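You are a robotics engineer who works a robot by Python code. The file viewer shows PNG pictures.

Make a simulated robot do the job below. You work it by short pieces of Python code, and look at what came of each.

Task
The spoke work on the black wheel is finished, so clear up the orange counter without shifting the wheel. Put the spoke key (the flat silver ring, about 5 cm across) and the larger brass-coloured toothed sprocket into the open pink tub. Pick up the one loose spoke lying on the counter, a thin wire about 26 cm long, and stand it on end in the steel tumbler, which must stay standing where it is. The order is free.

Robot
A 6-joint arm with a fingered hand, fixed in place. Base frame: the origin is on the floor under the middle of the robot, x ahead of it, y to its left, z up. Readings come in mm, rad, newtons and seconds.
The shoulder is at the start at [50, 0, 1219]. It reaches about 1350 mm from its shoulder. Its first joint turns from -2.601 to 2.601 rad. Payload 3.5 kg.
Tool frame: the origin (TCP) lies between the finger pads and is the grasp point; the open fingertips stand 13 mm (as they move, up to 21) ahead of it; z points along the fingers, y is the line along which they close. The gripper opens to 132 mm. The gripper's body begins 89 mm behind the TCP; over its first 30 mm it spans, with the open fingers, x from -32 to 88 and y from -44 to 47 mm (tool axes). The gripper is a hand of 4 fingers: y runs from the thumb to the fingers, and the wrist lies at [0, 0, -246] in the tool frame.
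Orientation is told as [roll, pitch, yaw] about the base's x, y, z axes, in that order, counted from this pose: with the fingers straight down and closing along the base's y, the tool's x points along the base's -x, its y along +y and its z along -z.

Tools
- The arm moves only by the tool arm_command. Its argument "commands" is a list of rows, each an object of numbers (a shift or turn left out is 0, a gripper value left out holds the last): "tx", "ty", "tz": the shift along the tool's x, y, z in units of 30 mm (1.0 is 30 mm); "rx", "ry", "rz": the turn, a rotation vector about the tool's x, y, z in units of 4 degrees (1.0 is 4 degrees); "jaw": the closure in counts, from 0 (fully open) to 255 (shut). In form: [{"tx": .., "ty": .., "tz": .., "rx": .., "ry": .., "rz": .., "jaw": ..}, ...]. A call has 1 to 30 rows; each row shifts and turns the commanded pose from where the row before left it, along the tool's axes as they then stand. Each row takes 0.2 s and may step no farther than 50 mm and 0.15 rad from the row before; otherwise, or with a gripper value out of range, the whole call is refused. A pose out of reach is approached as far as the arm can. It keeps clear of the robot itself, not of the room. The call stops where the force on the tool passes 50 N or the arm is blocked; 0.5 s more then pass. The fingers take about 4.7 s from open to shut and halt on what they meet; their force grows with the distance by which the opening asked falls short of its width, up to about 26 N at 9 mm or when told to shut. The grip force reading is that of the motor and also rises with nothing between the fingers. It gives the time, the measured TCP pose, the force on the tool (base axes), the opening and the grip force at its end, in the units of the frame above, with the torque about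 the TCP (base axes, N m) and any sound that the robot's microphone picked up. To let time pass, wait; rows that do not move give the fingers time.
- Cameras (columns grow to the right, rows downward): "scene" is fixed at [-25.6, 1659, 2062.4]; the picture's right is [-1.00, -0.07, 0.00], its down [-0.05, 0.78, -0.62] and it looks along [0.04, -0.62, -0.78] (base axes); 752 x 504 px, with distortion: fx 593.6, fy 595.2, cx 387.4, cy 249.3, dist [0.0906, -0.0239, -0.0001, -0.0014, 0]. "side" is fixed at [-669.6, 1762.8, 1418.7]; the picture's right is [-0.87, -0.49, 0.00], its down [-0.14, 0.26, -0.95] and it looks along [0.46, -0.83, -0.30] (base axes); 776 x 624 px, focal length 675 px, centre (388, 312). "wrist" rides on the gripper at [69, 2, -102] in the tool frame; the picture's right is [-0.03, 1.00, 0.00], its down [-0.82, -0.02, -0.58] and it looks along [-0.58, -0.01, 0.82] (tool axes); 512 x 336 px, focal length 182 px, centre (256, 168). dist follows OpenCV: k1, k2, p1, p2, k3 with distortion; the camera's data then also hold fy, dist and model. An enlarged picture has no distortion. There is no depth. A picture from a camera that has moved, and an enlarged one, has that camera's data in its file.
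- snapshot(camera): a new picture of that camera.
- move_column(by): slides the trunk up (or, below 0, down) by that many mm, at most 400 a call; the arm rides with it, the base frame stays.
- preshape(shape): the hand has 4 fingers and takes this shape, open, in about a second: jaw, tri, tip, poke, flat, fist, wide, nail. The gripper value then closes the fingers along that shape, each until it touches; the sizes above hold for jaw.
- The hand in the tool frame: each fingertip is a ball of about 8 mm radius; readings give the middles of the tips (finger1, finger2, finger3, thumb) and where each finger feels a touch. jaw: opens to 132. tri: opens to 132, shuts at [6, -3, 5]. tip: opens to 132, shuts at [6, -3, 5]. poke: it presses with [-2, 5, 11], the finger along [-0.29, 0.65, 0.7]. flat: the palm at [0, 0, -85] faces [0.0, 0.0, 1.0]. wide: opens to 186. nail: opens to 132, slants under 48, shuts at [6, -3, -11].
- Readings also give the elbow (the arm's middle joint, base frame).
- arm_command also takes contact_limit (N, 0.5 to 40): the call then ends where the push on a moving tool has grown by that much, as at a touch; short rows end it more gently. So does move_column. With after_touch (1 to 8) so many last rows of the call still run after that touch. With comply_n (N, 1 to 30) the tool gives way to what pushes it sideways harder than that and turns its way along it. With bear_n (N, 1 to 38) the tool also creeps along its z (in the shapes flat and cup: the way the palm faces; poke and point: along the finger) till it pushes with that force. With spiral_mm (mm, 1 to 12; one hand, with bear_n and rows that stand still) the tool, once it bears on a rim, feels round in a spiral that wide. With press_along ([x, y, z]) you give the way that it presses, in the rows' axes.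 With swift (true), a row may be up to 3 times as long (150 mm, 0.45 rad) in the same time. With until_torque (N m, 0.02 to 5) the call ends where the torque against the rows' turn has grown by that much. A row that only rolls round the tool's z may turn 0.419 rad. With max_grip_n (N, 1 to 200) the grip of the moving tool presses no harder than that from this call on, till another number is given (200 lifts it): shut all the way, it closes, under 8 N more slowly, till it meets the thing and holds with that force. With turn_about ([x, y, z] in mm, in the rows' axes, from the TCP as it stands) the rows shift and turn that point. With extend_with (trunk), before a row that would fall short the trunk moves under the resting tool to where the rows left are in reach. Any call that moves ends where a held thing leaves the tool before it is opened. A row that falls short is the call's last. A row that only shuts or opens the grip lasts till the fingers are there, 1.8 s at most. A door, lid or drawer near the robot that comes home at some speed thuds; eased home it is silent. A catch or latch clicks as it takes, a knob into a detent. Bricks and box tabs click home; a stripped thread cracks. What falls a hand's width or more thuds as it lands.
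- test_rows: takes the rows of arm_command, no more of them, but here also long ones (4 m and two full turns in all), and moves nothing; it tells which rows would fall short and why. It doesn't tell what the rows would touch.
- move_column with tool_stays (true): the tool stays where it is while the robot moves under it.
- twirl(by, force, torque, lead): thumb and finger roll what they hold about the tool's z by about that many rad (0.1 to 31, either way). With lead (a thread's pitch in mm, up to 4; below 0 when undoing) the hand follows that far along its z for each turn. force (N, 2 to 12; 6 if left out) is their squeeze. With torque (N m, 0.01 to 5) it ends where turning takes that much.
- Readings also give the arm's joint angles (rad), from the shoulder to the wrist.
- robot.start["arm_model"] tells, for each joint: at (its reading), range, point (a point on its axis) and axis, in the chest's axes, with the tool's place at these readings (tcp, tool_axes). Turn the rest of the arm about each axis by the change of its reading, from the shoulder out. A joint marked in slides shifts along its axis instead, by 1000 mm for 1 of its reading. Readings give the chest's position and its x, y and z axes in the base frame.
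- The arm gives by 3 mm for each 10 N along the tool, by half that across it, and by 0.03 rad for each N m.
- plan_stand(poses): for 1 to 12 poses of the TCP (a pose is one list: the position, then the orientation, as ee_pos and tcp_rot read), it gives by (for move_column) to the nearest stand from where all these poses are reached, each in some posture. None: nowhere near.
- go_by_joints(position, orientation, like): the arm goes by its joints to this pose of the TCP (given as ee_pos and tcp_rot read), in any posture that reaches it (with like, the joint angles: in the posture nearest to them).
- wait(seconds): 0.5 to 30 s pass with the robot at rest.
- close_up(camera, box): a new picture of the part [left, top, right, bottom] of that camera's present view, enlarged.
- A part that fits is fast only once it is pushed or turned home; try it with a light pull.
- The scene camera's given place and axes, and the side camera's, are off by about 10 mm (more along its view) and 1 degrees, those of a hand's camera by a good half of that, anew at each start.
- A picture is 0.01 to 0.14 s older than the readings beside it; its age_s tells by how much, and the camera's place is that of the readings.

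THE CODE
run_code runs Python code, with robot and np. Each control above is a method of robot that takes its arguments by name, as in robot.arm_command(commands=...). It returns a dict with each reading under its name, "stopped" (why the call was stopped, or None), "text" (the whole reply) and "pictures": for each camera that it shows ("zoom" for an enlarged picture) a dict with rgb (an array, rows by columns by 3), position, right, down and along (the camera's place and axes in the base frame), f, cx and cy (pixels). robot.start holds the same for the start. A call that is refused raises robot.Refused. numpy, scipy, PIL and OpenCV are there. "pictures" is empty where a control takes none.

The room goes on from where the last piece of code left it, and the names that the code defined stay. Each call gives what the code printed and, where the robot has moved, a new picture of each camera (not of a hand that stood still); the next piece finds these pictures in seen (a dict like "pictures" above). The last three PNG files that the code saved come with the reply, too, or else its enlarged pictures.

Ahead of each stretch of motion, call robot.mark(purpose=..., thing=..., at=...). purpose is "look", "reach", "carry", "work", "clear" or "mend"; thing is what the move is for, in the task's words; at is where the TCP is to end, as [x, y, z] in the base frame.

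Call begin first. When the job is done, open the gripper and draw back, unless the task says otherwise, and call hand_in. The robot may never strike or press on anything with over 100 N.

Request:
begin()

```text
The code runs in /workdir/runs/start0.
t: 0.0
ee_pos: [903.9, 329.4, 971.6]
tcp_rot: [0.0, 0.0, 0.0]
force: [0.1, 0.9, -0.1]
ft_torque: [0.0, -0.01, 0.03]
grip_width: 131.7
gripper_force: 0.1
shape: jaw
fingertips: [[17.8, 74.3, 5.0], [-18.0, 73.7, 4.9], [-18.7, -74.0, 5.3], [17.6, -74.2, 4.8]]
joint angles: [-0.367, 0.0, 0.19, 0.246, 0.0, -1.571, -1.204]
elbow: [811.6, 295.8, 1214.7]
trunk travel left (down, up): [-884.0, 86.0]
chest position: [0.7, 0.5, 1219.1]
chest axes: [[1.0, 0.0, 0.0], [0.0, 1.0, 0.0], [0.0, 0.0, 1.0]]
at 0 s; pictures: scene, wrist, side
```

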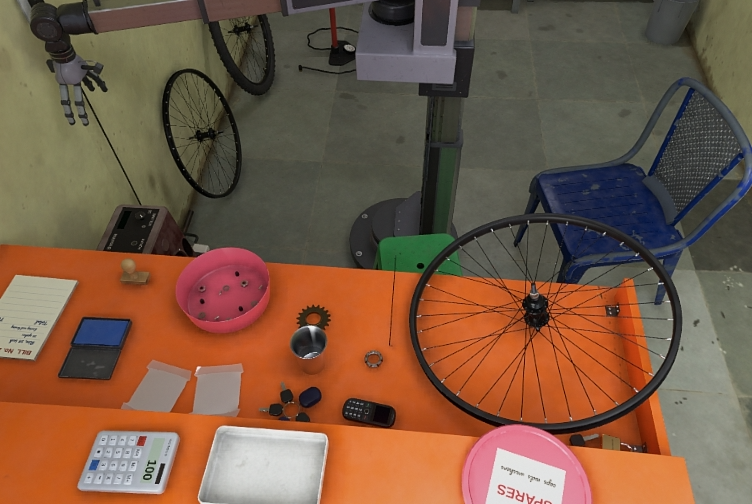

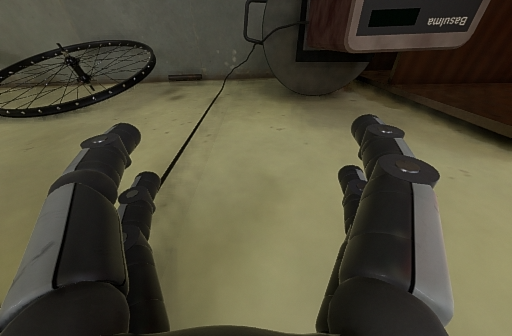

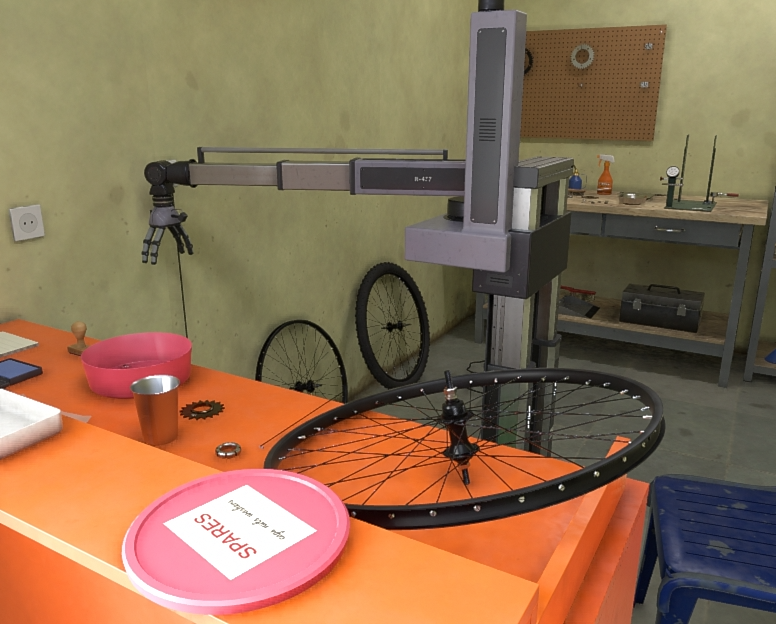

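```python
import json
print({k:(v if k!='pictures' else None) for k,v in robot.start.items()})
for k,v in robot.start['pictures'].items():
    print(k,{a:b for a,b in v.items() if a!='rgb'})
from PIL import Image
def cu(cam,box,name):
    r=robot.close_up(camera=cam,box=box)
    p=r['pictures']['zoom']
    Image.fromarray(p['rgb']).save(name)
    print(name,p['rgb'].shape,{a:b for a,b in p.items() if a!='rgb'})
    return p
z1=cu('scene',[270,235,450,415],'z1.png')
z2=cu('side',[110,340,370,490],'z2.png')
z3=cu('scene',[160,230,290,350],'z3.png')
```

```text
{'stopped': None, 'text': 't: 0.0\nee_pos: [903.9, 329.4, 971.6]\ntcp_rot: [0.0, 0.0, 0.0]\nforce: [0.1, 0.9, -0.1]\nft_torque: [0.0, -0.01, 0.03]\ngrip_width: 131.7\ngripper_force: 0.1\nshape: jaw\nfingertips: [[17.8, 74.3, 5.0], [-18.0, 73.7, 4.9], [-18.7, -74.0, 5.3], [17.6, -74.2, 4.8]]\njoint angles: [-0.367, 0.0, 0.19, 0.246, 0.0, -1.571, -1.204]\nelbow: [811.6, 295.8, 1214.7]\ntrunk travel left (down, up): [-884.0, 86.0]\nchest position: [0.7, 0.5, 1219.1]\nchest axes: [[1.0, 0.0, 0.0], [0.0, 1.0, 0.0], [0.0, 0.0, 1.0]]', 't': 0.0, 'ee_pos': [903.9, 329.4, 971.6], 'tcp_rot': [0.0, 0.0, 0.0], 'force': [0.1, 0.9, -0.1], 'ft_torque': [0.0, -0.01, 0.03], 'grip_width': 131.7, 'gripper_force': 0.1, 'shape': 'jaw', 'fingertips': [[17.8, 74.3, 5.0], [-18.0, 73.7, 4.9], [-18.7, -74.0, 5.3], [17.6, -74.2, 4.8]], 'joint angles': [-0.367, 0.0, 0.19, 0.246, 0.0, -1.571, -1.204], 'elbow': [811.6, 295.8, 1214.7], 'trunk travel left (down, up)': [-884.0, 86.0], 'chest position': [0.7, 0.5, 1219.1], 'chest axes': [[1.0, 0.0, 0.0], [0.0, 1.0, 0.0], [0.0, 0.0, 1.0]], 'pictures': None, 'arm_model': {'at': [-0.36704, 0.0, 0.18937, 0.24592, -0.00017, -1.5708, -1.20375], 'range': [[-2.56563, 2.56563], [0.0, 0.0], [0.0, 0.31416], [0.0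, 0.31416], [-2.86234, 2.86234], [-2.00713, 2.00713], [-3.00197, 3.00197]], 'point': [[50.0, 0.0, -110.0], [50.0, 0.0, 0.0], [562.8, 197.2, 0.0], [811.0, 292.6, 0.0], [811.0, 292.6, 0.0], [904.3, 328.5, 0.0], [904.3, 328.5, -65.0]], 'axis': [[0.0, 0.0, -1.0], [0.0, 0.0, 0.0], [0.9334, 0.3589, 0.0], [0.9334, 0.3589, 0.0], [0.9334, 0.3589, 0.0], [0.3589, -0.9334, 0.0001], [0.0, -0.0001, -1.0]], 'slides': [False, False, True, True, False, False, False], 'tcp': [904.3, 328.5, -246.4], 'tool_axes': [[-1.0, -0.0001, 0.0], [0.0, 1.0, -0.0001], [0.0, -0.0001, -1.0]]}}
scene {'position': array([ -25.6, 1659. , 2062.4]), 'right': array([-0.9978, -0.0656,  0.    ]), 'down': array([-0.0514,  0.781 , -0.6224]), 'along': array([ 0.0408, -0.621 , -0.7827]), 'f': 593.6, 'cx': 387.4, 'cy': 249.3, 'fy': 595.2, 'dist': array([ 0.0906, -0.0239, -0.0001, -0.0014,  0.    ]), 'model': 'radial', 'age_s': 0.103}
wrist {'position': array([ 834.6,  330.1, 1073.7]), 'right': array([ 0.0248,  0.9997, -0.0012]), 'down': array([ 0.8155, -0.0195,  0.5783]), 'along': array([ 0.5781, -0.0153, -0.8158]), 'f': 182.4, 'cx': 256.0, 'cy': 168.0, 'age_s': 0.038}
side {'position': array([-669.6, 1762.8, 1418.7]), 'right': array([-0.8744, -0.4851,  0.    ]), 'down': array([-0.1445,  0.2605, -0.9546]), 'along': array([ 0.4631, -0.8347, -0.2979]), 'f': 674.7, 'cx': 388.0, 'cy': 312.0, 'age_s': 0.09}
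z1.png (503, 752, 3) {'position': array([ -25.6, 1659. , 2062.4]), 'right': array([-0.9978, -0.0656,  0.    ]), 'down': array([-0.0514,  0.781 , -0.6224]), 'along': array([ 0.0408, -0.621 , -0.7827]), 'f': 1675.1, 'cx': 452.5, 'cy': 40.2, 'age_s': 0.103}
z2.png (624, 776, 3) {'position': array([-669.6, 1762.8, 1418.7]), 'right': array([-0.8744, -0.4851,  0.    ]), 'down': array([-0.1445,  0.2605, -0.9546]), 'along': array([ 0.4631, -0.8347, -0.2979]), 'f': 2013.7, 'cx': 829.7, 'cy': 4.6, 'age_s': 0.09}
z3.png (503, 752, 3) {'position': array([ -25.6, 1659. , 2062.4]), 'right': array([-0.9978, -0.0656,  0.    ]), 'down': array([-0.0514,  0.781 , -0.6224]), 'along': array([ 0.0408, -0.621 , -0.7827]), 'f': 2508.8, 'cx': 1054.4, 'cy': 81.2, 'age_s': 0.103}
at 0 s; pictures: z1.png, z2.png, z3.png
```

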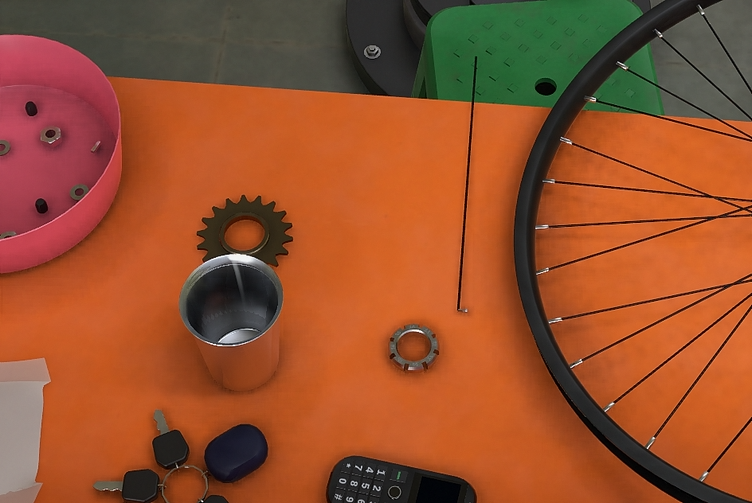

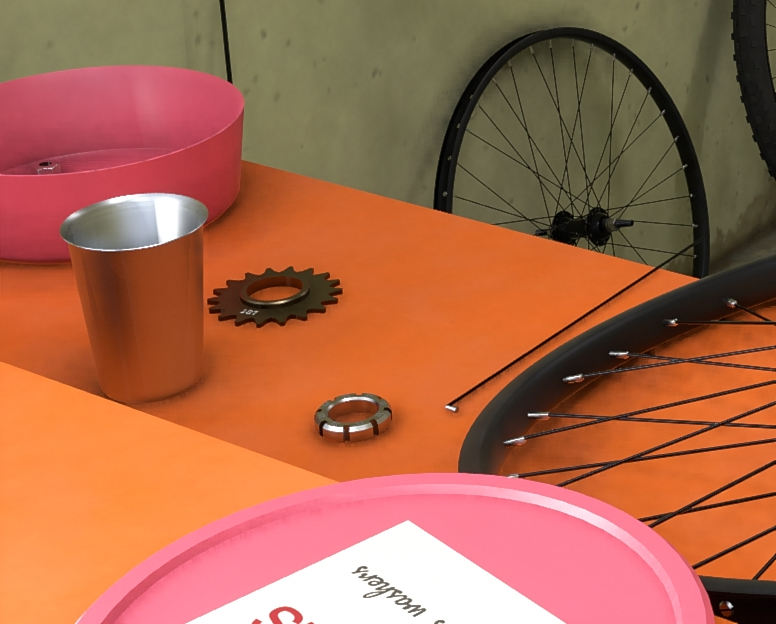

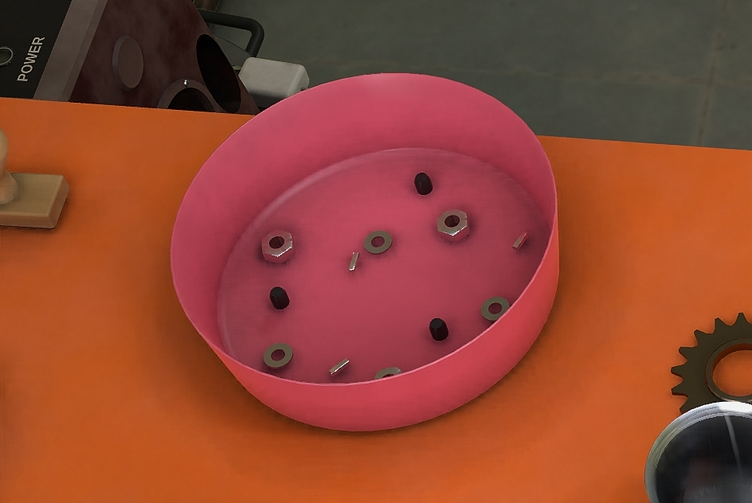

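```python
z4=cu('scene',[540,260,700,470],'z4.png')
z5=cu('scene',[275,290,400,380],'z5.png')
z6=cu('side',[120,360,280,480],'z6.png')
```

```text
z4.png (503, 752, 3) {'position': array([ -25.6, 1659. , 2062.4]), 'right': array([-0.9978, -0.0656,  0.    ]), 'down': array([-0.0514,  0.781 , -0.6224]), 'along': array([ 0.0408, -0.621 , -0.7827]), 'f': 1449.5, 'cx': -167.7, 'cy': -25.6, 'age_s': 0.103}
z5.png (503, 752, 3) {'position': array([ -25.6, 1659. , 2062.4]), 'right': array([-0.9978, -0.0656,  0.    ]), 'down': array([-0.0514,  0.781 , -0.6224]), 'along': array([ 0.0408, -0.621 , -0.7827]), 'f': 3344.3, 'cx': 655.7, 'cy': -228.0, 'age_s': 0.103}
z6.png (624, 776, 3) {'position': array([-669.6, 1762.8, 1418.7]), 'right': array([-0.8744, -0.4851,  0.    ]), 'down': array([-0.1445,  0.2605, -0.9546]), 'along': array([ 0.4631, -0.8347, -0.2979]), 'f': 3272.2, 'cx': 1299.8, 'cy': -211.8, 'age_s': 0.09}
at 0 s; pictures: z4.png, z5.png, z6.png
```

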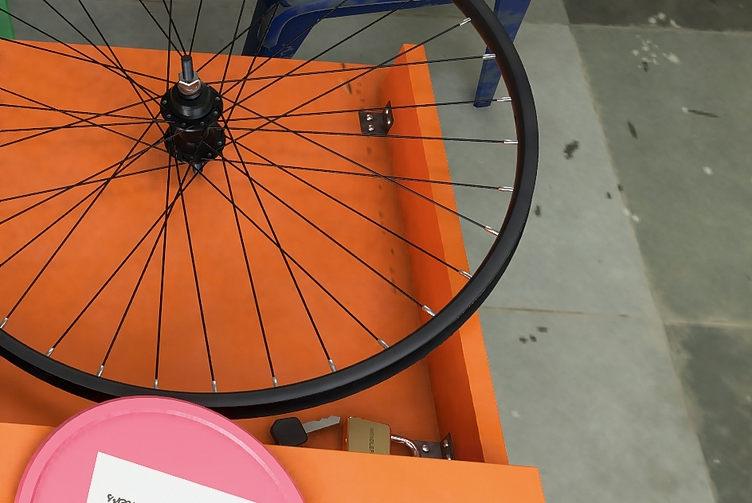

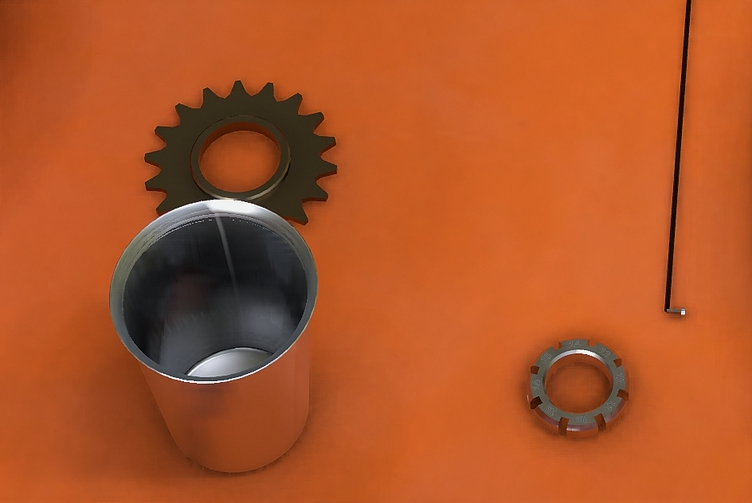

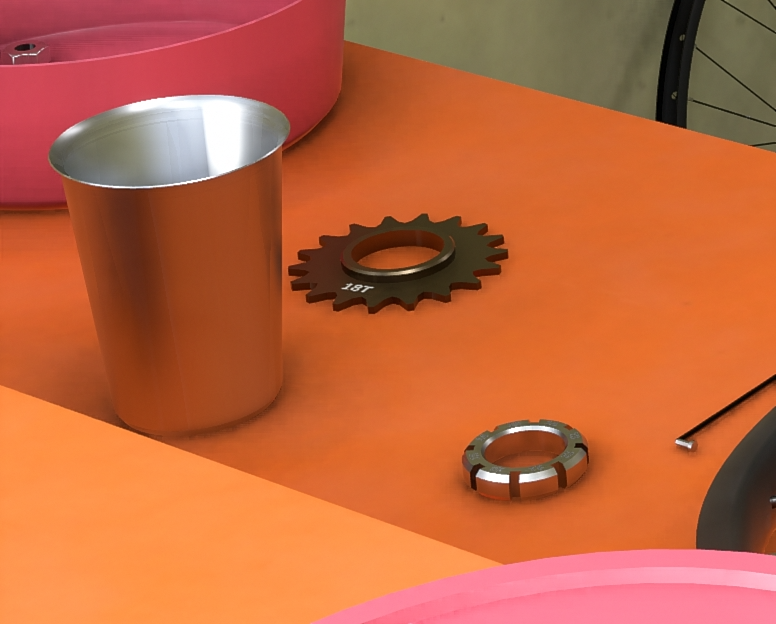

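```python
import cv2
def ray(p,u,v):
    if 'dist' in p and p['dist'] is not None:
        K=np.array([[p['f'],0,p['cx']],[0,p.get('fy',p['f']),p['cy']],[0,0,1]])
        x,y=cv2.undistortPoints(np.array([[[u,v]]],float),K,np.array(p['dist'],float))[0,0]
    else:
        x=(u-p['cx'])/p['f'];y=(v-p['cy'])/p['f']
    d=np.array(p['along'])+x*np.array(p['right'])+y*np.array(p['down'])
    return np.array(p['position'],float),d/np.linalg.norm(d)
def tri(*rs):
    A=np.zeros((3,3));b=np.zeros(3)
    for o,d in rs:
        M=np.eye(3)-np.outer(d,d);A+=M;b+=M@o
    x=np.linalg.solve(A,b)
    return x,[np.linalg.norm(np.cross(x-o,d)) for o,d in rs]
def onz(p,u,v,z):
    o,d=ray(p,u,v);return o+d*(z-o[2])/d[2]
def proj(p,X):
    d=np.array(X,float)-p['position']
    x=d@p['right']/(d@p['along']);y=d@p['down']/(d@p['along'])
    if 'dist' in p:
        k1,k2,p1,p2,k3=p['dist'];r2=x*x+y*y;s=1+k1*r2+k2*r2*r2
        x,y=x*s+2*p1*x*y+p2*(r2+2*x*x),y*s+p1*(r2+2*y*y)+2*p2*x*y
    return np.array([p['cx']+p['f']*x,p['cy']+p.get('fy',p['f'])*y])
np.set_printoptions(precision=1,suppress=True)
print('spr top',tri(ray(z5,241,156),ray(z6,399,247)))
print('ring top',tri(ray(z5,579,381),ray(z6,526,446)))
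print('spoke elbow',tri(ray(z5,668,311),ray(z6,678,440)))
print('spoke head',tri(ray(z5,683,312),ray(z6,692,446)))
print('spoke end',tri(ray(z1,476,57),ray(z2,697,243)))
print('tumbler top',tri(ray(z5,214,291),ray(z6,170,141)))
print('nut',tri(ray(z3,277,243),ray(z6,25,48)))
S=robot.start['pictures']
print('axle',tri(ray(z4,187,57),ray(S['side'],448,372)))
z7=cu('side',[120,150,220,280],'z7.png')
z8=cu('scene',[20,0,150,135],'z8.png')
z9=cu('side',[250,370,380,470],'z9.png')
```

```text
spr top (array([193.8, 927.3, 873.2]), [np.float64(3.2164362115139897), np.float64(3.216436211513983)])
ring top (array([  45. , 1022.2,  872.5]), [np.float64(3.0453325878262247), np.float64(3.0453325878259285)])
spoke elbow (array([ 11.7, 983.9, 865.1]), [np.float64(3.4768750873642937), np.float64(3.476875087363825)])
spoke head (array([  5.7, 983.7, 864.3]), [np.float64(3.354376538387798), np.float64(3.3543765383877404)])
spoke end (array([ 12.7, 721.6, 862. ]), [np.float64(2.952913431243242), np.float64(2.9529134312431267)])
tumbler top (array([ 178.6, 1043. ,  964.8]), [np.float64(2.9409150094115084), np.float64(2.9409150094114196)])
nut (array([471.6, 865.6, 880.1]), [np.float64(2.6192791563320115), np.float64(2.6192791563320603)])
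axle (array([-290.7,  905.7, 1030.1]), [np.float64(6.09083808443636), np.float64(6.090838084436342)])
z7.png (624, 776, 3) {'position': array([-669.6, 1762.8, 1418.7]), 'right': array([-0.9, -0.5,  0. ]), 'down': array([-0.1,  0.3, -1. ]), 'along': array([ 0.5, -0.8, -0.3]), 'f': 3238.5, 'cx': 1434.4, 'cy': 777.6, 'age_s': 0.09}
z8.png (503, 752, 3) {'position': array([ -25.6, 1659. , 2062.4]), 'right': array([-1. , -0.1,  0. ]), 'down': array([-0.1,  0.8, -0.6]), 'along': array([ 0. , -0.6, -0.8]), 'f': 2268.7, 'cx': 1439.2, 'cy': 924.8, 'age_s': 0.103}
z9.png (624, 776, 3) {'position': array([-669.6, 1762.8, 1418.7]), 'right': array([-0.9, -0.5,  0. ]), 'down': array([-0.1,  0.3, -1. ]), 'along': array([ 0.5, -0.8, -0.3]), 'f': 4027.3, 'cx': 823.8, 'cy': -332.7, 'age_s': 0.09}
at 0 s; pictures: z7.png, z8.png, z9.png
```

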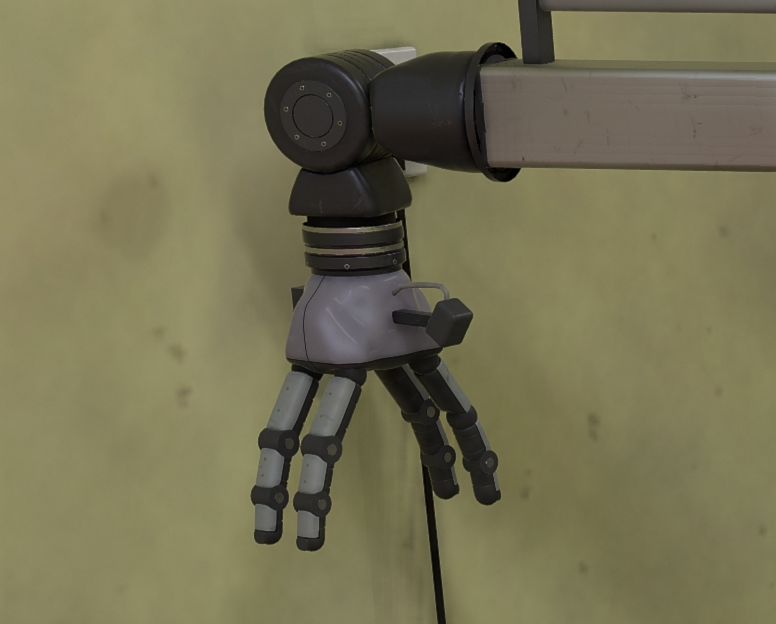

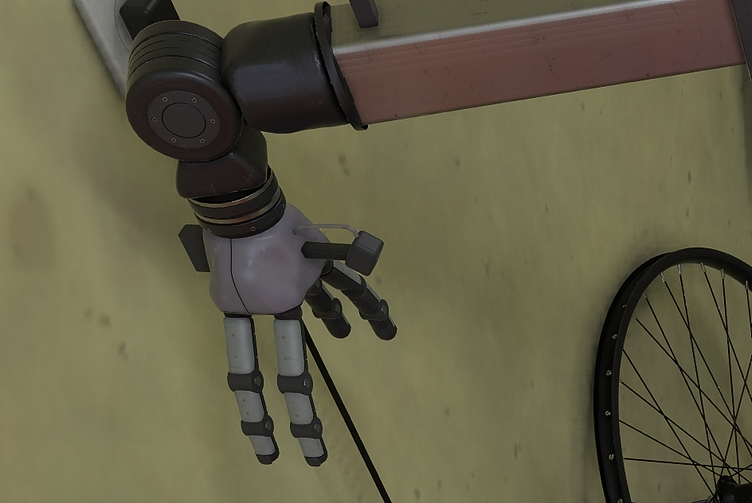

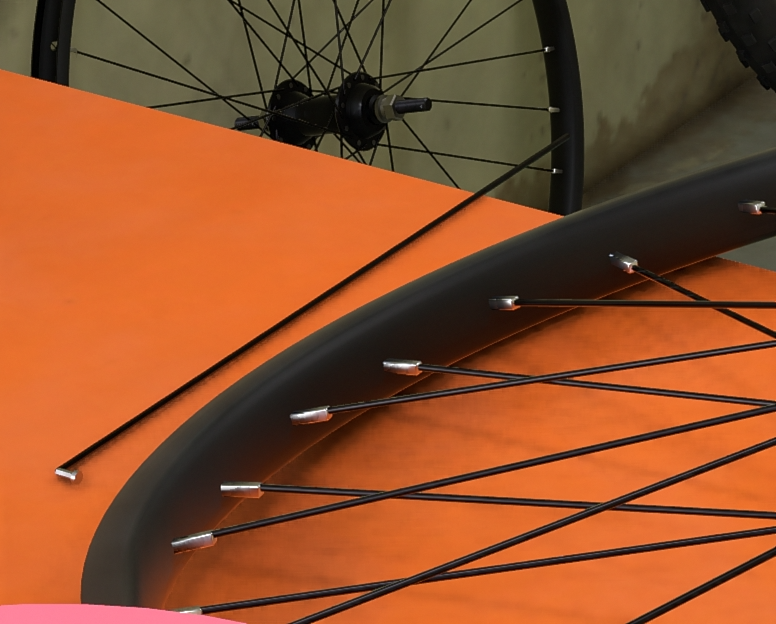

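```python
from scipy.spatial.transform import Rotation as Rot
R0=np.diag([-1.,1.,-1.])
def Rof(rpy): return Rot.from_euler('xyz',rpy).as_matrix()@R0
def rpyof(R): return Rot.from_matrix(R@R0.T).as_euler('xyz')
st=robot.start
def tips(st): return np.array(st['ee_pos'])+(Rof(st['tcp_rot'])@np.array(st['fingertips']).T).T
for t in tips(st):
    print(t,proj(z7,t),proj(z8,t))
print(proj(z7,[904.3,328.5,1219.1]),proj(z8,[904.3,328.5,1219.1]))
print(robot.test_rows(commands=[{'tz':-5}])['text'])
print(robot.test_rows(commands=[{'tz':-10}])['text'])
print(robot.test_rows(commands=[{'tz':5}])['text'])
print(robot.plan_stand(poses=[[45,1022,870,0,0,0],[194,927,870,0,0,0],[178,1043,1050,0,0,0]]))
print(robot.plan_stand(poses=[[178,1043,1250,0,0,0]]))
print(robot.plan_stand(poses=[[178,1043,1250,1.57,0,0]]))
print([m for m in dir(robot) if not m.startswith('_')])
```

```text
[886.1 403.7 966.6] [293.3 537.9] [318.2 457. ]
[921.9 403.1 966.7] [253.  531.2] [271.1 454.3]
[922.6 255.4 966.3] [429.6 487.4] [343.4 331.1]
[886.3 255.2 966.8] [470.4 492.3] [388.9 332.3]
[324.6 108. ] [188.1  88.2]
would fall short: row 1 (row 1: the arm can't take that pose from this posture; short by 151.0 mm and 0.0 rad; no clear posture reaches the last pose from here; with extend_with the robot looks for a place from which the rows are in reach)
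fingertips at the last pose, as now bent (base frame): [[886.0, 402.0, 1118.0], [922.0, 402.0, 1118.0], [922.0, 254.0, 1118.0], [886.0, 254.0, 1118.0]]
would fall short: row 1 (row 1: the arm can't take that pose from this posture; short by 301.0 mm and 0.0 rad; no clear posture reaches the last pose from here; with extend_with the robot looks for a place from which the rows are in reach)
fingertips at the last pose, as now bent (base frame): [[886.0, 403.0, 1268.0], [922.0, 403.0, 1268.0], [922.0, 255.0, 1268.0], [886.0, 255.0, 1268.0]]
would fall short: row 1 (row 1: the arm can't take that pose from this posture; short by 149.0 mm and 0.0 rad; the last pose is in reach with the trunk moved by -150.0 mm; with extend_with the robot looks for a place from which the rows are in reach)
fingertips at the last pose, as now bent (base frame): [[886.0, 402.0, 818.0], [922.0, 402.0, 818.0], [922.0, 254.0, 818.0], [886.0, 254.0, 818.0]]
{'stopped': None, 'text': 'by: None', 'by': None, 'pictures': {}}
{'stopped': None, 'text': 'by: None', 'by': None, 'pictures': {}}
{'stopped': None, 'text': 'by: None', 'by': None, 'pictures': {}}
['Refused', 'start']
at 0 s; pictures: scene, wrist, side
```

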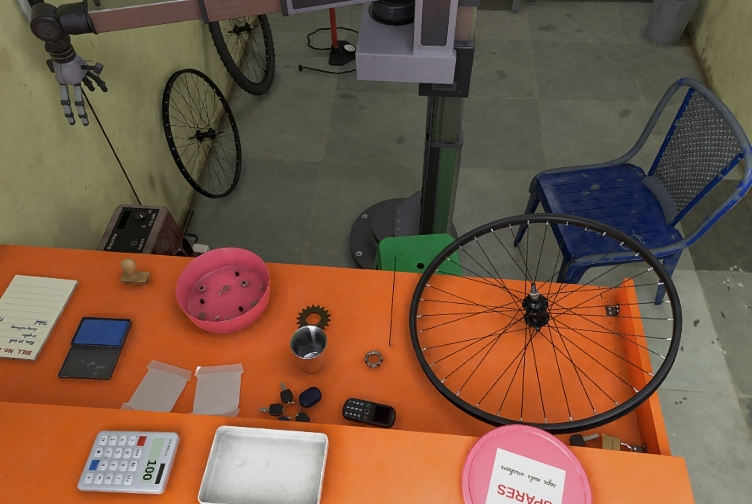

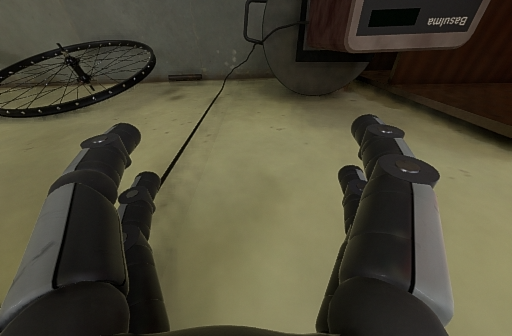

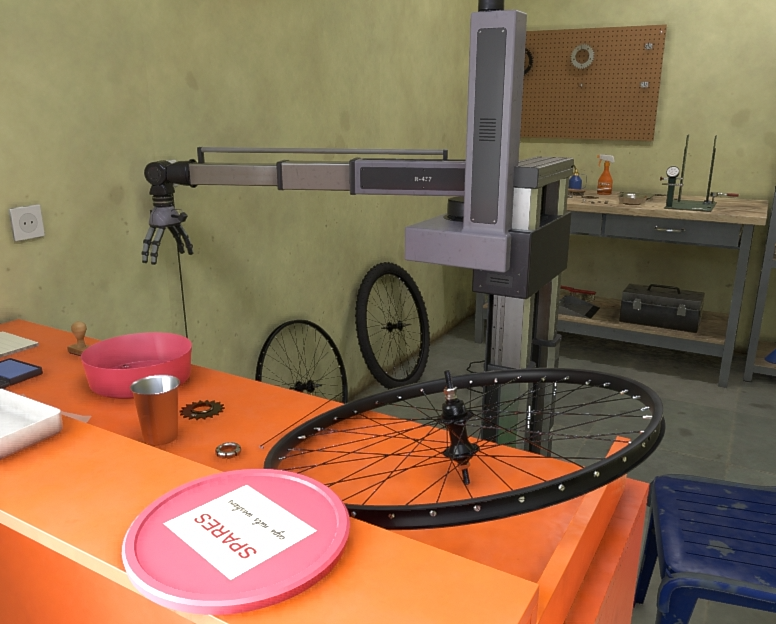

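```python
for tz in [0.1,0.3,0.6,1,2,-0.3,-1,-2]:
    print(tz,robot.test_rows(commands=[{'tz':tz}])['text'].split('\n')[0])
for p in [[45,1022,870,0,0,0],[194,927,870,0,0,0],[178,1043,1050,0,0,0],[178,1043,1250,1.57,0,0],[178,1043,1250,-1.57,0,0],[178,1043,1250,0,1.57,0],[178,1043,1250,0,-1.57,0],[45,1022,870,0,0,1.57]]:
    print(p,robot.plan_stand(poses=[p])['by'])
```

```text
0.1 every row is in reach
0.3 would fall short: row 1 (row 1: the arm can't take that pose from this posture; short by 9.0 mm and 0.0 rad; no clear posture reaches the last pose from here; with extend_with the robot looks for a place from which the rows are in reach)
0.6 would fall short: row 1 (row 1: the arm can't take that pose from this posture; short by 18.0 mm and 0.0 rad; no clear posture reaches the last pose from here; with extend_with the robot looks for a place from which the rows are in reach)
1 would fall short: row 1 (row 1: the arm can't take that pose from this posture; short by 30.0 mm and 0.0 rad; no clear posture reaches the last pose from here; with extend_with the robot looks for a place from which the rows are in reach)
2 would fall short: row 1 (row 1: the arm can't take that pose from this posture; short by 60.0 mm and 0.0 rad; no clear posture reaches the last pose from here; with extend_with the robot looks for a place from which the rows are in reach)
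-0.3 would fall short: row 1 (row 1: the arm can't take that pose from this posture; short by 9.0 mm and 0.0 rad; no clear posture reaches the last pose from here; it does with the tool turned by [-0.262, 0.0, 0.0] rad about the base axes; with extend_with the robot looks for a place from which the rows are in reach)
-1 would fall short: row 1 (row 1: the arm can't take that pose from this posture; short by 30.0 mm and 0.0 rad; no clear posture reaches the last pose from here; with extend_with the robot looks for a place from which the rows are in reach)
-2 would fall short: row 1 (row 1: the arm can't take that pose from this posture; short by 60.0 mm and 0.0 rad; no clear posture reaches the last pose from here; with extend_with the robot looks for a place from which the rows are in reach)
[45, 1022, 870, 0, 0, 0] None
[194, 927, 870, 0, 0, 0] None
[178, 1043, 1050, 0, 0, 0] None
[178, 1043, 1250, 1.57, 0, 0] None
[178, 1043, 1250, -1.57, 0, 0] None
[178, 1043, 1250, 0, 1.57, 0] None
[178, 1043, 1250, 0, -1.57, 0] None
[45, 1022, 870, 0, 0, 1.57] None
at 0 s; pictures: scene, wrist, side
```

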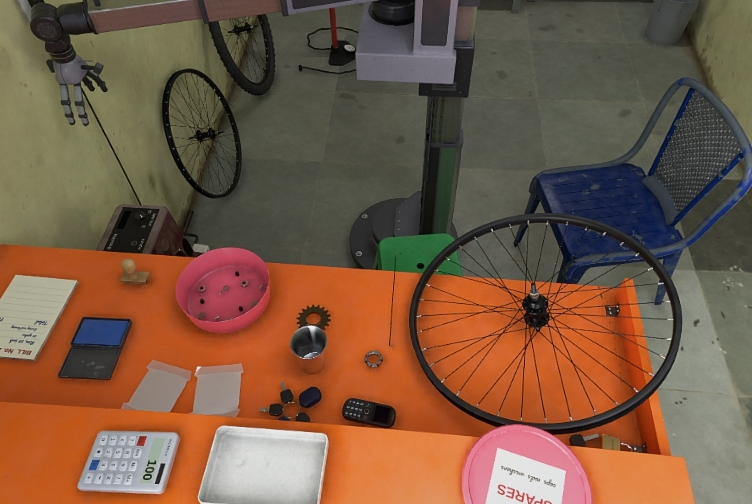

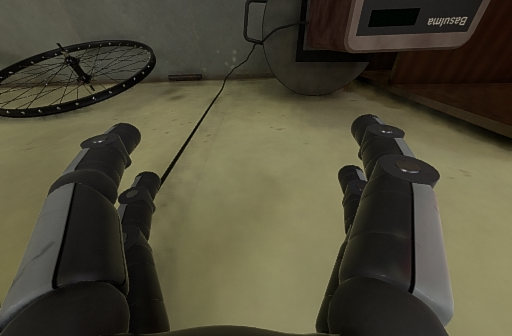

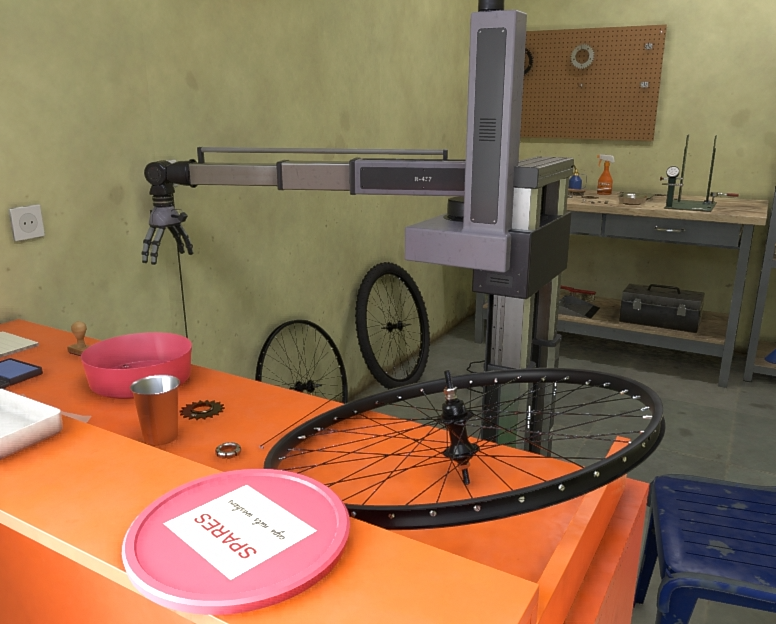

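```python
za=cu('side',[172,388,232,432],'za.png')
zb=cu('side',[205,432,253,468],'zb.png')
zc=cu('scene',[290,298,338,334],'zc.png')
```

```text
za.png (624, 776, 3) {'position': array([-669.6, 1762.8, 1418.7]), 'right': array([-0.9, -0.5,  0. ]), 'down': array([-0.1,  0.3, -1. ]), 'along': array([ 0.5, -0.8, -0.3]), 'f': 8725.9, 'cx': 2793.6, 'cy': -955.5, 'age_s': 0.09}
zb.png (624, 776, 3) {'position': array([-669.6, 1762.8, 1418.7]), 'right': array([-0.9, -0.5,  0. ]), 'down': array([-0.1,  0.3, -1. ]), 'along': array([ 0.5, -0.8, -0.3]), 'f': 10794.9, 'cx': 2932.0, 'cy': -1896.0, 'age_s': 0.09}
zc.png (503, 752, 3) {'position': array([ -25.6, 1659. , 2062.4]), 'right': array([-1. , -0.1,  0. ]), 'down': array([-0.1,  0.8, -0.6]), 'along': array([ 0. , -0.6, -0.8]), 'f': 8342.2, 'cx': 1403.5, 'cy': -680.7, 'age_s': 0.103}
at 0 s; pictures: za.png, zb.png, zc.png
```

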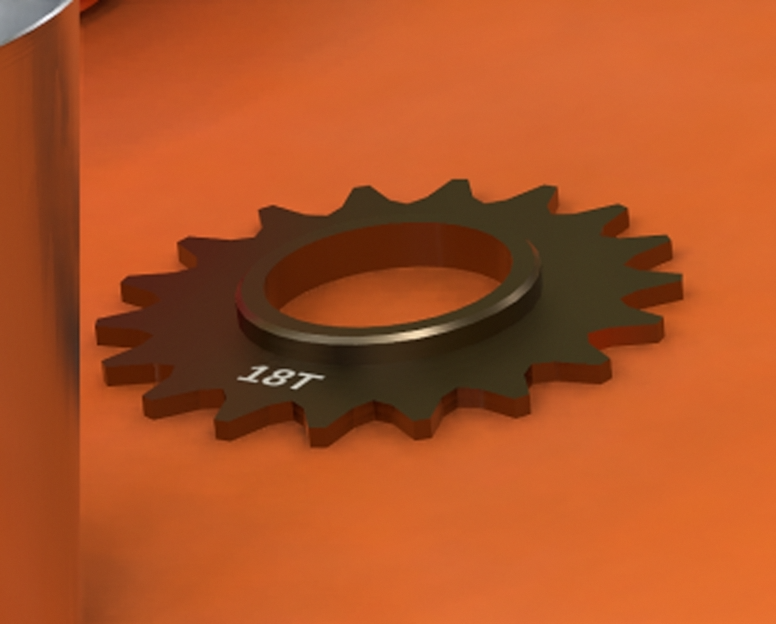

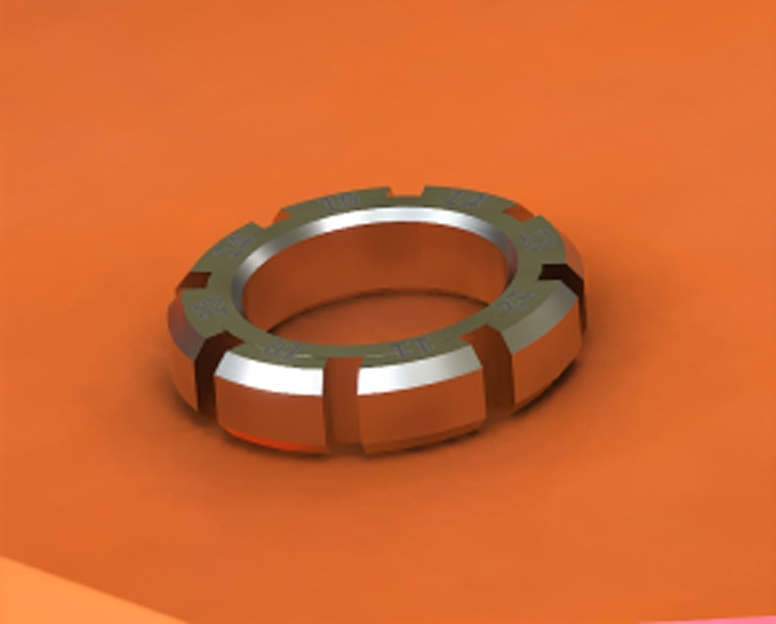

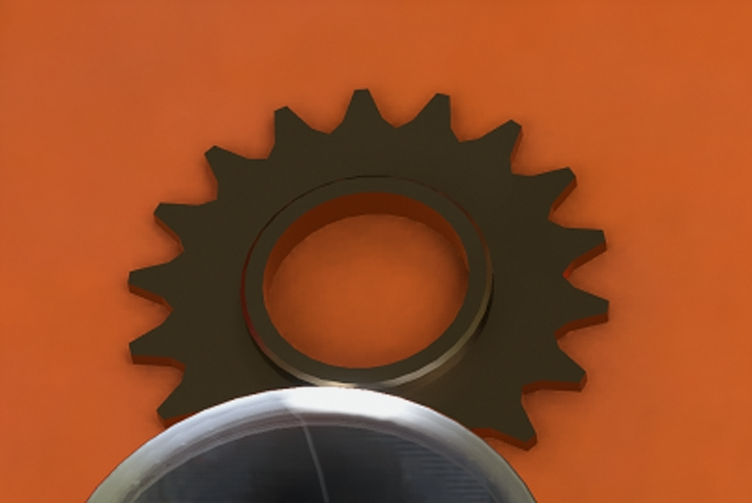

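```python
zd=cu('side',[50,305,210,415],'zd.png')
ze=cu('scene',[90,190,290,345],'ze.png')
zf=cu('scene',[365,245,435,295],'zf.png')
```

```text
zd.png (624, 776, 3) {'position': array([-669.6, 1762.8, 1418.7]), 'right': array([-0.9, -0.5,  0. ]), 'down': array([-0.1,  0.3, -1. ]), 'along': array([ 0.5, -0.8, -0.3]), 'f': 3272.2, 'cx': 1639.3, 'cy': 79.2, 'age_s': 0.09}
ze.png (503, 752, 3) {'position': array([ -25.6, 1659. , 2062.4]), 'right': array([-1. , -0.1,  0. ]), 'down': array([-0.1,  0.8, -0.6]), 'along': array([ 0. , -0.6, -0.8]), 'f': 1942.8, 'cx': 1010.3, 'cy': 192.6, 'age_s': 0.103}
zf.png (503, 752, 3) {'position': array([ -25.6, 1659. , 2062.4]), 'right': array([-1. , -0.1,  0. ]), 'down': array([-0.1,  0.8, -0.6]), 'along': array([ 0. , -0.6, -0.8]), 'f': 5993.0, 'cx': 249.0, 'cy': 43.4, 'age_s': 0.103}
at 0 s; pictures: zd.png, ze.png, zf.png
```

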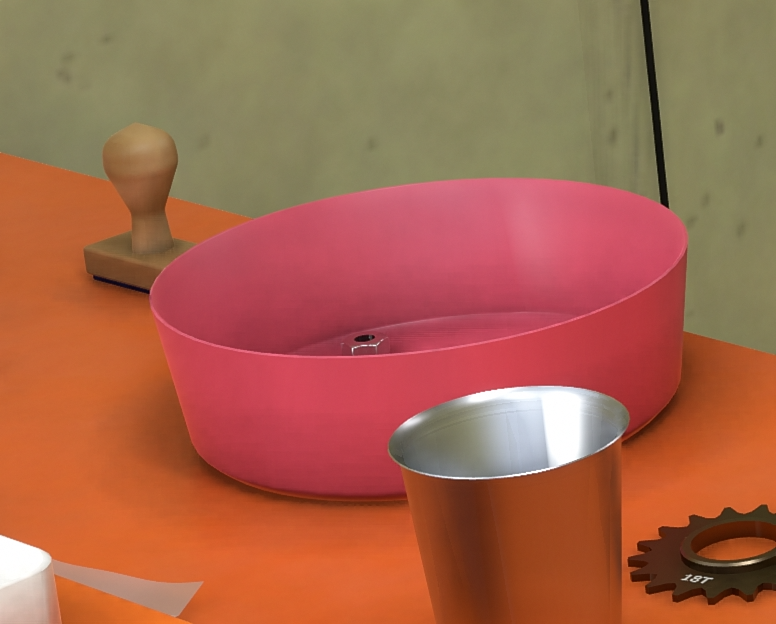

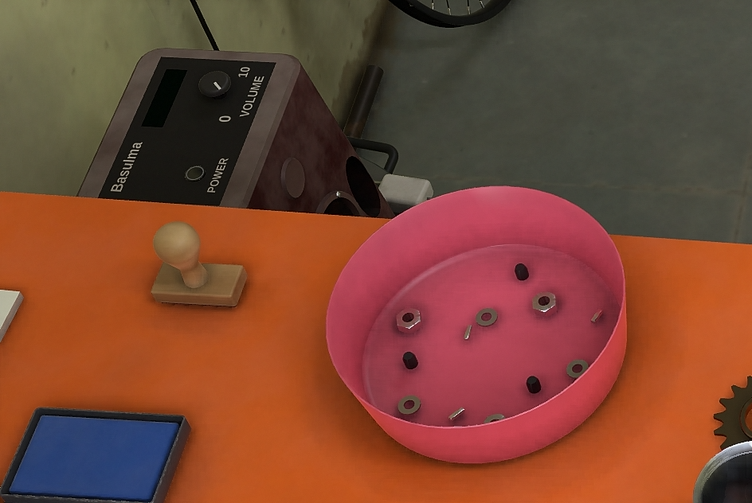

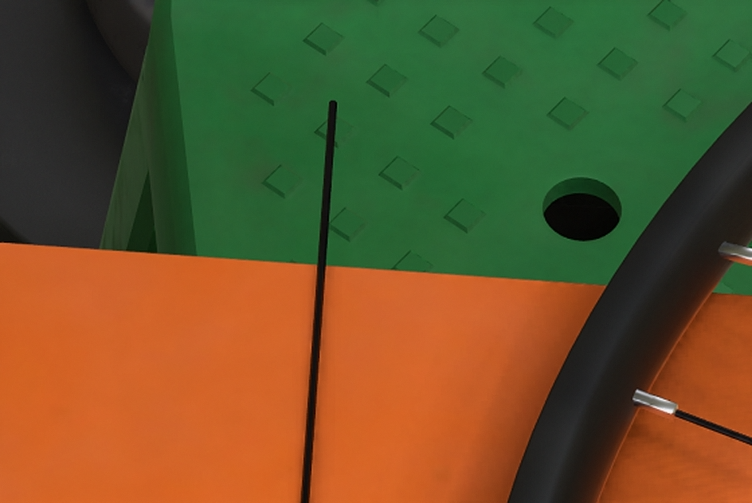

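```python
from scipy.optimize import least_squares
def fitcircle(obs,x0):
    def f(x):
        return [np.linalg.norm(onz(p,u,v,x[2])[:2]-x[:2])-x[3] for p,u,v in obs]
    s=least_squares(f,x0);return s.x,np.abs(s.fun).max()
tub_obs=[(z3,171,255),(z3,395,73),(z3,557,208),(z3,325,383),(z3,252,117),(z3,480,336)]
tub_obs2=[(zd,150,298),(zd,510,178),(zd,688,238),(zd,330,356),(zd,300,204),(zd,580,317)]
print('tub',fitcircle(tub_obs+tub_obs2,[400,870,930,105]))
tum_obs=[(z5,110,295),(z5,220,199),(z5,318,285),(z5,205,383)]
tum_obs2=[(z6,49,155),(z6,200,95),(z6,290,127),(z6,135,188)]
print('tum',fitcircle(tum_obs+tum_obs2,[180,1040,960,39]))
print('stamp',tri(ray(ze,177,243),ray(zd,140,158)))
print('spoke end',onz(zf,333,101,864),'edge',onz(zf,321,264,863),onz(zf,0,243,863),onz(zf,600,284,863),onz(ze,0,192,863),onz(z4,380,65,863))
print('spoke end tri',tri(ray(zf,333,101),ray(z9,566,137)))
print('edge x spoke',tri(ray(zf,321,264),ray(z9,477,195)))
for u,v in [(565,90),(533,150),(518,200),(515,260),(530,335),(570,400)]:
    print('rim',onz(z1,u,v,880))
print('ledge corner',tri(ray(z4,540,466),ray(S['side'],538,583)))
print('speaker',tri(ray(ze,168,98),ray(S['wrist'],394,17)))
```

```text
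tub (array([401.9, 886. , 937.2, 105.4]), np.float64(4.002608602455908))
tum (array([ 177.9, 1043.6,  966.8,   39.3]), np.float64(3.088697060602499))
stamp (array([635.5, 845.9, 931.5]), [np.float64(2.3503032357786764), np.float64(2.3503032357784206)])
spoke end [ 14.4 725.4 864. ] edge [ 14.5 776.1 863. ] [ 94.6 774.8 863. ] [-54.9 777.7 863. ] [832.3 759.1 863. ] [-521.1  787.5  863. ]
spoke end tri (array([ 11.8, 720.5, 863.5]), [np.float64(4.4177878963163595), np.float64(4.417787896316182)])
edge x spoke (array([ 12.3, 772.6, 863.5]), [np.float64(3.8368185653138185), np.float64(3.836818565314065)])
rim [-66.5 770.3 880. ]
rim [-40.7 836.3 880. ]
rim [-30. 888. 880.]
rim [-29.9 946.4 880. ]
rim [ -44.7 1014.2  880. ]
rim [ -77.5 1068.2  880. ]
ledge corner (array([-533. , 1234.1,  984.1]), [np.float64(4.766593708345813), np.float64(4.766593708346077)])
speaker (array([816.9, 536.5, 724.3]), [np.float64(3.8905074632217755), np.float64(3.8905074632218852)])
at 0 s; pictures: none, as the robot has not moved
```

```python
def rows_from(poses,p0,Rs):
    rows=[];p=np.array(p0,float);R=Rs
    for q in poses:
        P,Q=np.array(q[0],float),q[1]
        t=R.T@(P-p)/30;w=Rot.from_matrix(R.T@Q).as_rotvec()/np.radians(4)
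        row=dict(tx=t[0],ty=t[1],tz=t[2],rx=w[0],ry=w[1],rz=w[2])
        if len(q)>2 and q[2] is not None: row['jaw']=q[2]
        rows.append({k:float(v) for k,v in row.items()});p,R=P,Q
    return rows
def ease(n,a=0.2):
    t=(np.arange(n)+0.5)/n
    v=np.minimum(1,np.minimum(t,1-t)/a);v=np.sin(v*np.pi/2)
    return np.cumsum(v)/v.sum()
def bez(cp,s):
    cp=np.array(cp,float);T=np.linspace(0,1,400)
    from scipy.special import comb
    n=len(cp)-1
    B=sum(comb(n,i)*((1-T)**(n-i)*T**i)[:,None]*cp[i] for i in range(n+1))
    L=np.r_[0,np.cumsum(np.linalg.norm(np.diff(B,axis=0),axis=1))]
    return np.array([np.interp(np.array(s)*L[-1],L,B[:,k]) for k in range(cp.shape[1])]).T
def jaw(w): return float(np.clip(255*(1-w/132),0,255))
def mx(rows): return max(30*np.linalg.norm([r['tx'],r['ty'],r['tz']]) for r in rows),max(np.radians(4)*np.linalg.norm([r['rx'],r['ry'],r['rz']]) for r in rows)
z0=971.6
tgt=np.array([191.,933.,z0])
s=ease(26)
P=bez([[903.9,329.4,z0],[600,600,z0],[191,640,z0],tgt],s)
print('min dist to tub',np.linalg.norm(P[:,:2]-[402,886],axis=1).min())
poses=[(P[i],Rof([0,0,np.pi/2*s[i]]),jaw(132+(48-132)*min(1,(i+1)/20))) for i in range(len(s))]
rows=rows_from(poses,st['ee_pos'],Rof(st['tcp_rot']))
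print(mx(rows));tr=robot.test_rows(commands=rows)['text'];print(tr)
if tr.startswith('every') and mx(rows)[0]<50:
    robot.mark(purpose='reach',thing='sprocket',at=[191,933,865])
    r=robot.preshape(shape='nail');print(r['text'])
    r=robot.arm_command(commands=rows);print(r['text'])
```

```text
min dist to tub 194.49612192321018
(np.float64(43.654802753066484), np.float64(0.07061407449121844))
every row is in reach
fingertips at the last pose, as now bent (base frame): [[117.0, 914.0, 968.0], [117.0, 950.0, 968.0], [265.0, 950.0, 968.0], [265.0, 914.0, 968.0]]
t: 0.9
ee_pos: [903.9, 329.4, 971.5]
tcp_rot: [0.0, 0.0, 0.0]
force: [0.5, -0.8, -0.8]
ft_torque: [-0.01, 0.0, 0.02]
grip_width: 131.7
gripper_force: 0.0
shape: nail
fingertips: [[17.8, 74.3, 5.0], [-18.0, 73.7, 4.9], [-18.7, -74.0, 5.3], [17.6, -74.2, 4.8]]
joint angles: [-0.367, 0.0, 0.19, 0.246, 0.0, -1.571, -1.204]
elbow: [811.6, 295.8, 1214.7]
trunk travel left (down, up): [-884.0, 86.0]
chest position: [0.7, 0.5, 1219.1]
chest axes: [[1.0, 0.0, 0.0], [0.0, 1.0, 0.0], [0.0, 0.0, 1.0]]
t: 3.3
ee_pos: [631.8, 514.0, 972.8]
tcp_rot: [0.002, -0.003, 0.539]
force: [0.5, -0.3, 0.0]
ft_torque: [-0.01, 0.02, 0.03]
grip_width: 87.5
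gripper_force: 0.0
shape: nail
fingertips: [[18.5, 51.9, 6.0], [-18.1, 51.4, 6.2], [-18.1, -52.3, 5.9], [18.1, -53.2, 5.3]]
joint angles: [-0.724, 0.0, 0.122, 0.173, 0.002, -1.567, -1.386]
elbow: [557.0, 444.1, 1222.1]
out of reach, approached as far as the arm can: row 10 (row 10: the arm can't take that pose from this posture; short by 22.0 mm and 0.035 rad)
joints allow a turn about the tool's z of: [4.363, -1.571]
trunk travel left (down, up): [-884.0, 86.0]
chest position: [0.9, 0.3, 1219.1]
chest axes: [[1.0, 0.0001, -0.0002], [-0.0001, 1.0, 0.0002], [0.0002, -0.0002, 1.0]]
at 3 s; pictures: scene, wrist, side
```

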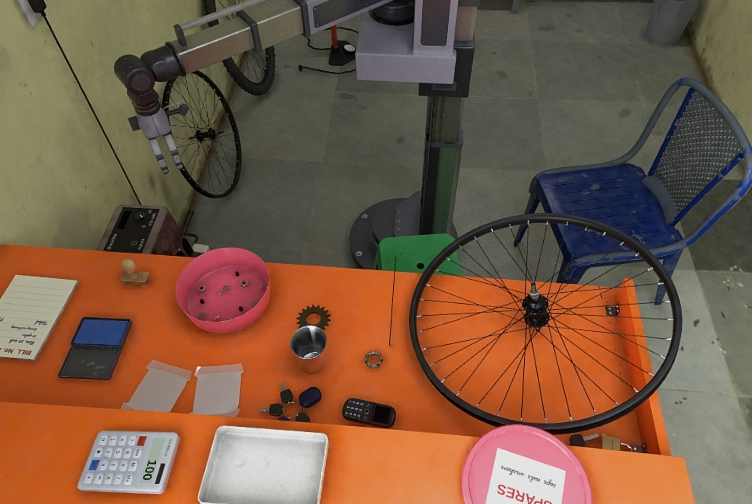

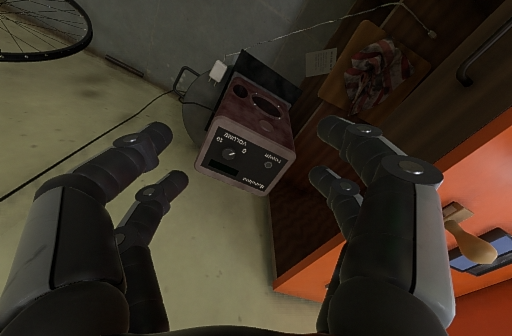

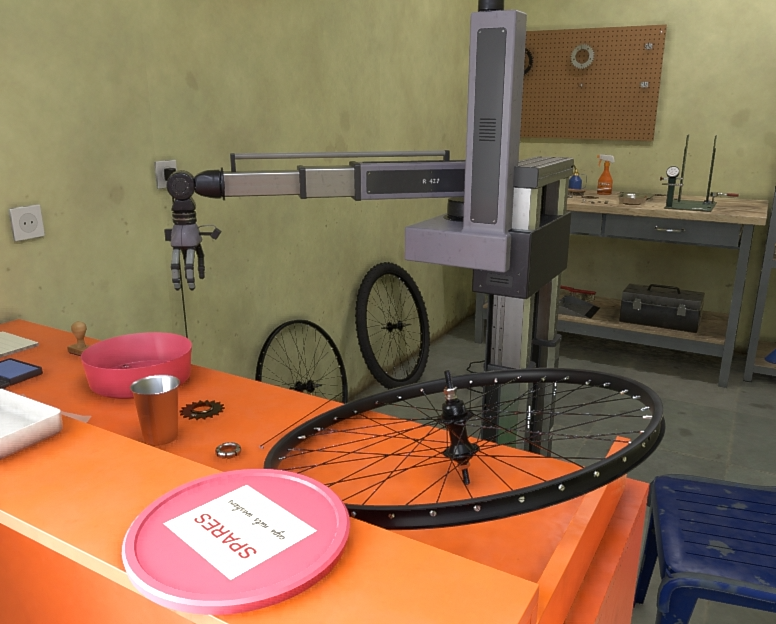

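```python
print(P[7:12],[round(np.pi/2*x,3) for x in s[7:12]])
st=r
cal=[]
def handbox(cam,st,w=90):
    c=proj(S[cam],np.array(st['ee_pos'])+[0,0,40]);return [float(c[0]-w*0.7),float(c[1]-w/2),float(c[0]+w*0.7),float(c[1]+w/2)]
h1s=cu('scene',handbox('scene',st),'h1s.png');h1d=cu('side',handbox('side',st),'h1d.png');st1=st
for t in tips(st): print(t,proj(h1s,t),proj(h1d,t))
rows=rows_from([(p[0]+[0,0,1.2],p[1],p[2]) for p in poses[9:]],st['ee_pos'],Rof(st['tcp_rot']))
print(robot.test_rows(commands=rows)['text'])
for tz in [0.03,0.06,0.1,0.13,0.16,0.2,-0.03,-0.06,-0.1,-0.13,-0.16,-0.2]:
    print(tz,robot.test_rows(commands=[{'tz':tz}])['text'].split('\n')[0][:130])
```

```text
[[686.3 483.9 971.6]
 [648.5 505.6 971.6]
 [610.3 526.8 971.6]
 [571.9 547.5 971.6]
 [533.4 568.1 971.6]] [np.float64(0.432), np.float64(0.503), np.float64(0.574), np.float64(0.644), np.float64(0.715)]
h1s.png (503, 752, 3) {'position': array([ -25.6, 1659. , 2062.4]), 'right': array([-1. , -0.1,  0. ]), 'down': array([-0.1,  0.8, -0.6]), 'along': array([ 0. , -0.6, -0.8]), 'f': 3353.3, 'cx': 1621.7, 'cy': 842.7, 'age_s': 0.084}
h1d.png (624, 776, 3) {'position': array([-669.6, 1762.8, 1418.7]), 'right': array([-0.9, -0.5,  0. ]), 'down': array([-0.1,  0.3, -1. ]), 'along': array([ 0.5, -0.8, -0.3]), 'f': 4155.2, 'cx': 1640.1, 'cy': 608.2, 'age_s': 0.071}
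[589.3 549.1 966.8] [468.1 380.6] [410.9 447.9]
[621.  567.4 966.8] [390.3 405.1] [322.5 448.6]
[674.2 478.4 966.8] [336.  270.8] [386.1 386.9]
[643.6 459.1 967.3] [409.7 246. ] [469.4 384.6]
would fall short: row 3 (row 3: the arm can't take that pose from this posture; short by 44.0 mm and 0.07 rad; no clear posture reaches the last pose from here; with extend_with the robot looks for a place from which the rows are in reach)
fingertips at the last pose, as now bent (base frame): [[137.0, 916.0, 969.0], [137.0, 952.0, 969.0], [241.0, 952.0, 969.0], [242.0, 916.0, 970.0]]
0.03 every row is in reach
0.06 every row is in reach
0.1 every row is in reach
0.13 every row is in reach
0.16 would fall short: row 1 (row 1: the arm can't take that pose from this posture; short by 4.0 mm and 0.0 rad; no clear posture reac
0.2 would fall short: row 1 (row 1: the arm can't take that pose from this posture; short by 5.0 mm and 0.0 rad; no clear posture reac
-0.03 every row is in reach
-0.06 every row is in reach
-0.1 would fall short: row 1 (row 1: the arm can't take that pose from this posture; short by 4.0 mm and 0.0 rad; no clear posture reac
-0.13 would fall short: row 1 (row 1: the arm can't take that pose from this posture; short by 5.0 mm and 0.0 rad; no clear posture reac
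-0.16 would fall short: row 1 (row 1: the arm can't take that pose from this posture; short by 6.0 mm and 0.0 rad; no clear posture reac
-0.2 would fall short: row 1 (row 1: the arm can't take that pose from this posture; short by 7.0 mm and 0.0 rad; no clear posture reac
at 3 s; pictures: scene, wrist, side, h1s.png, h1d.png
```

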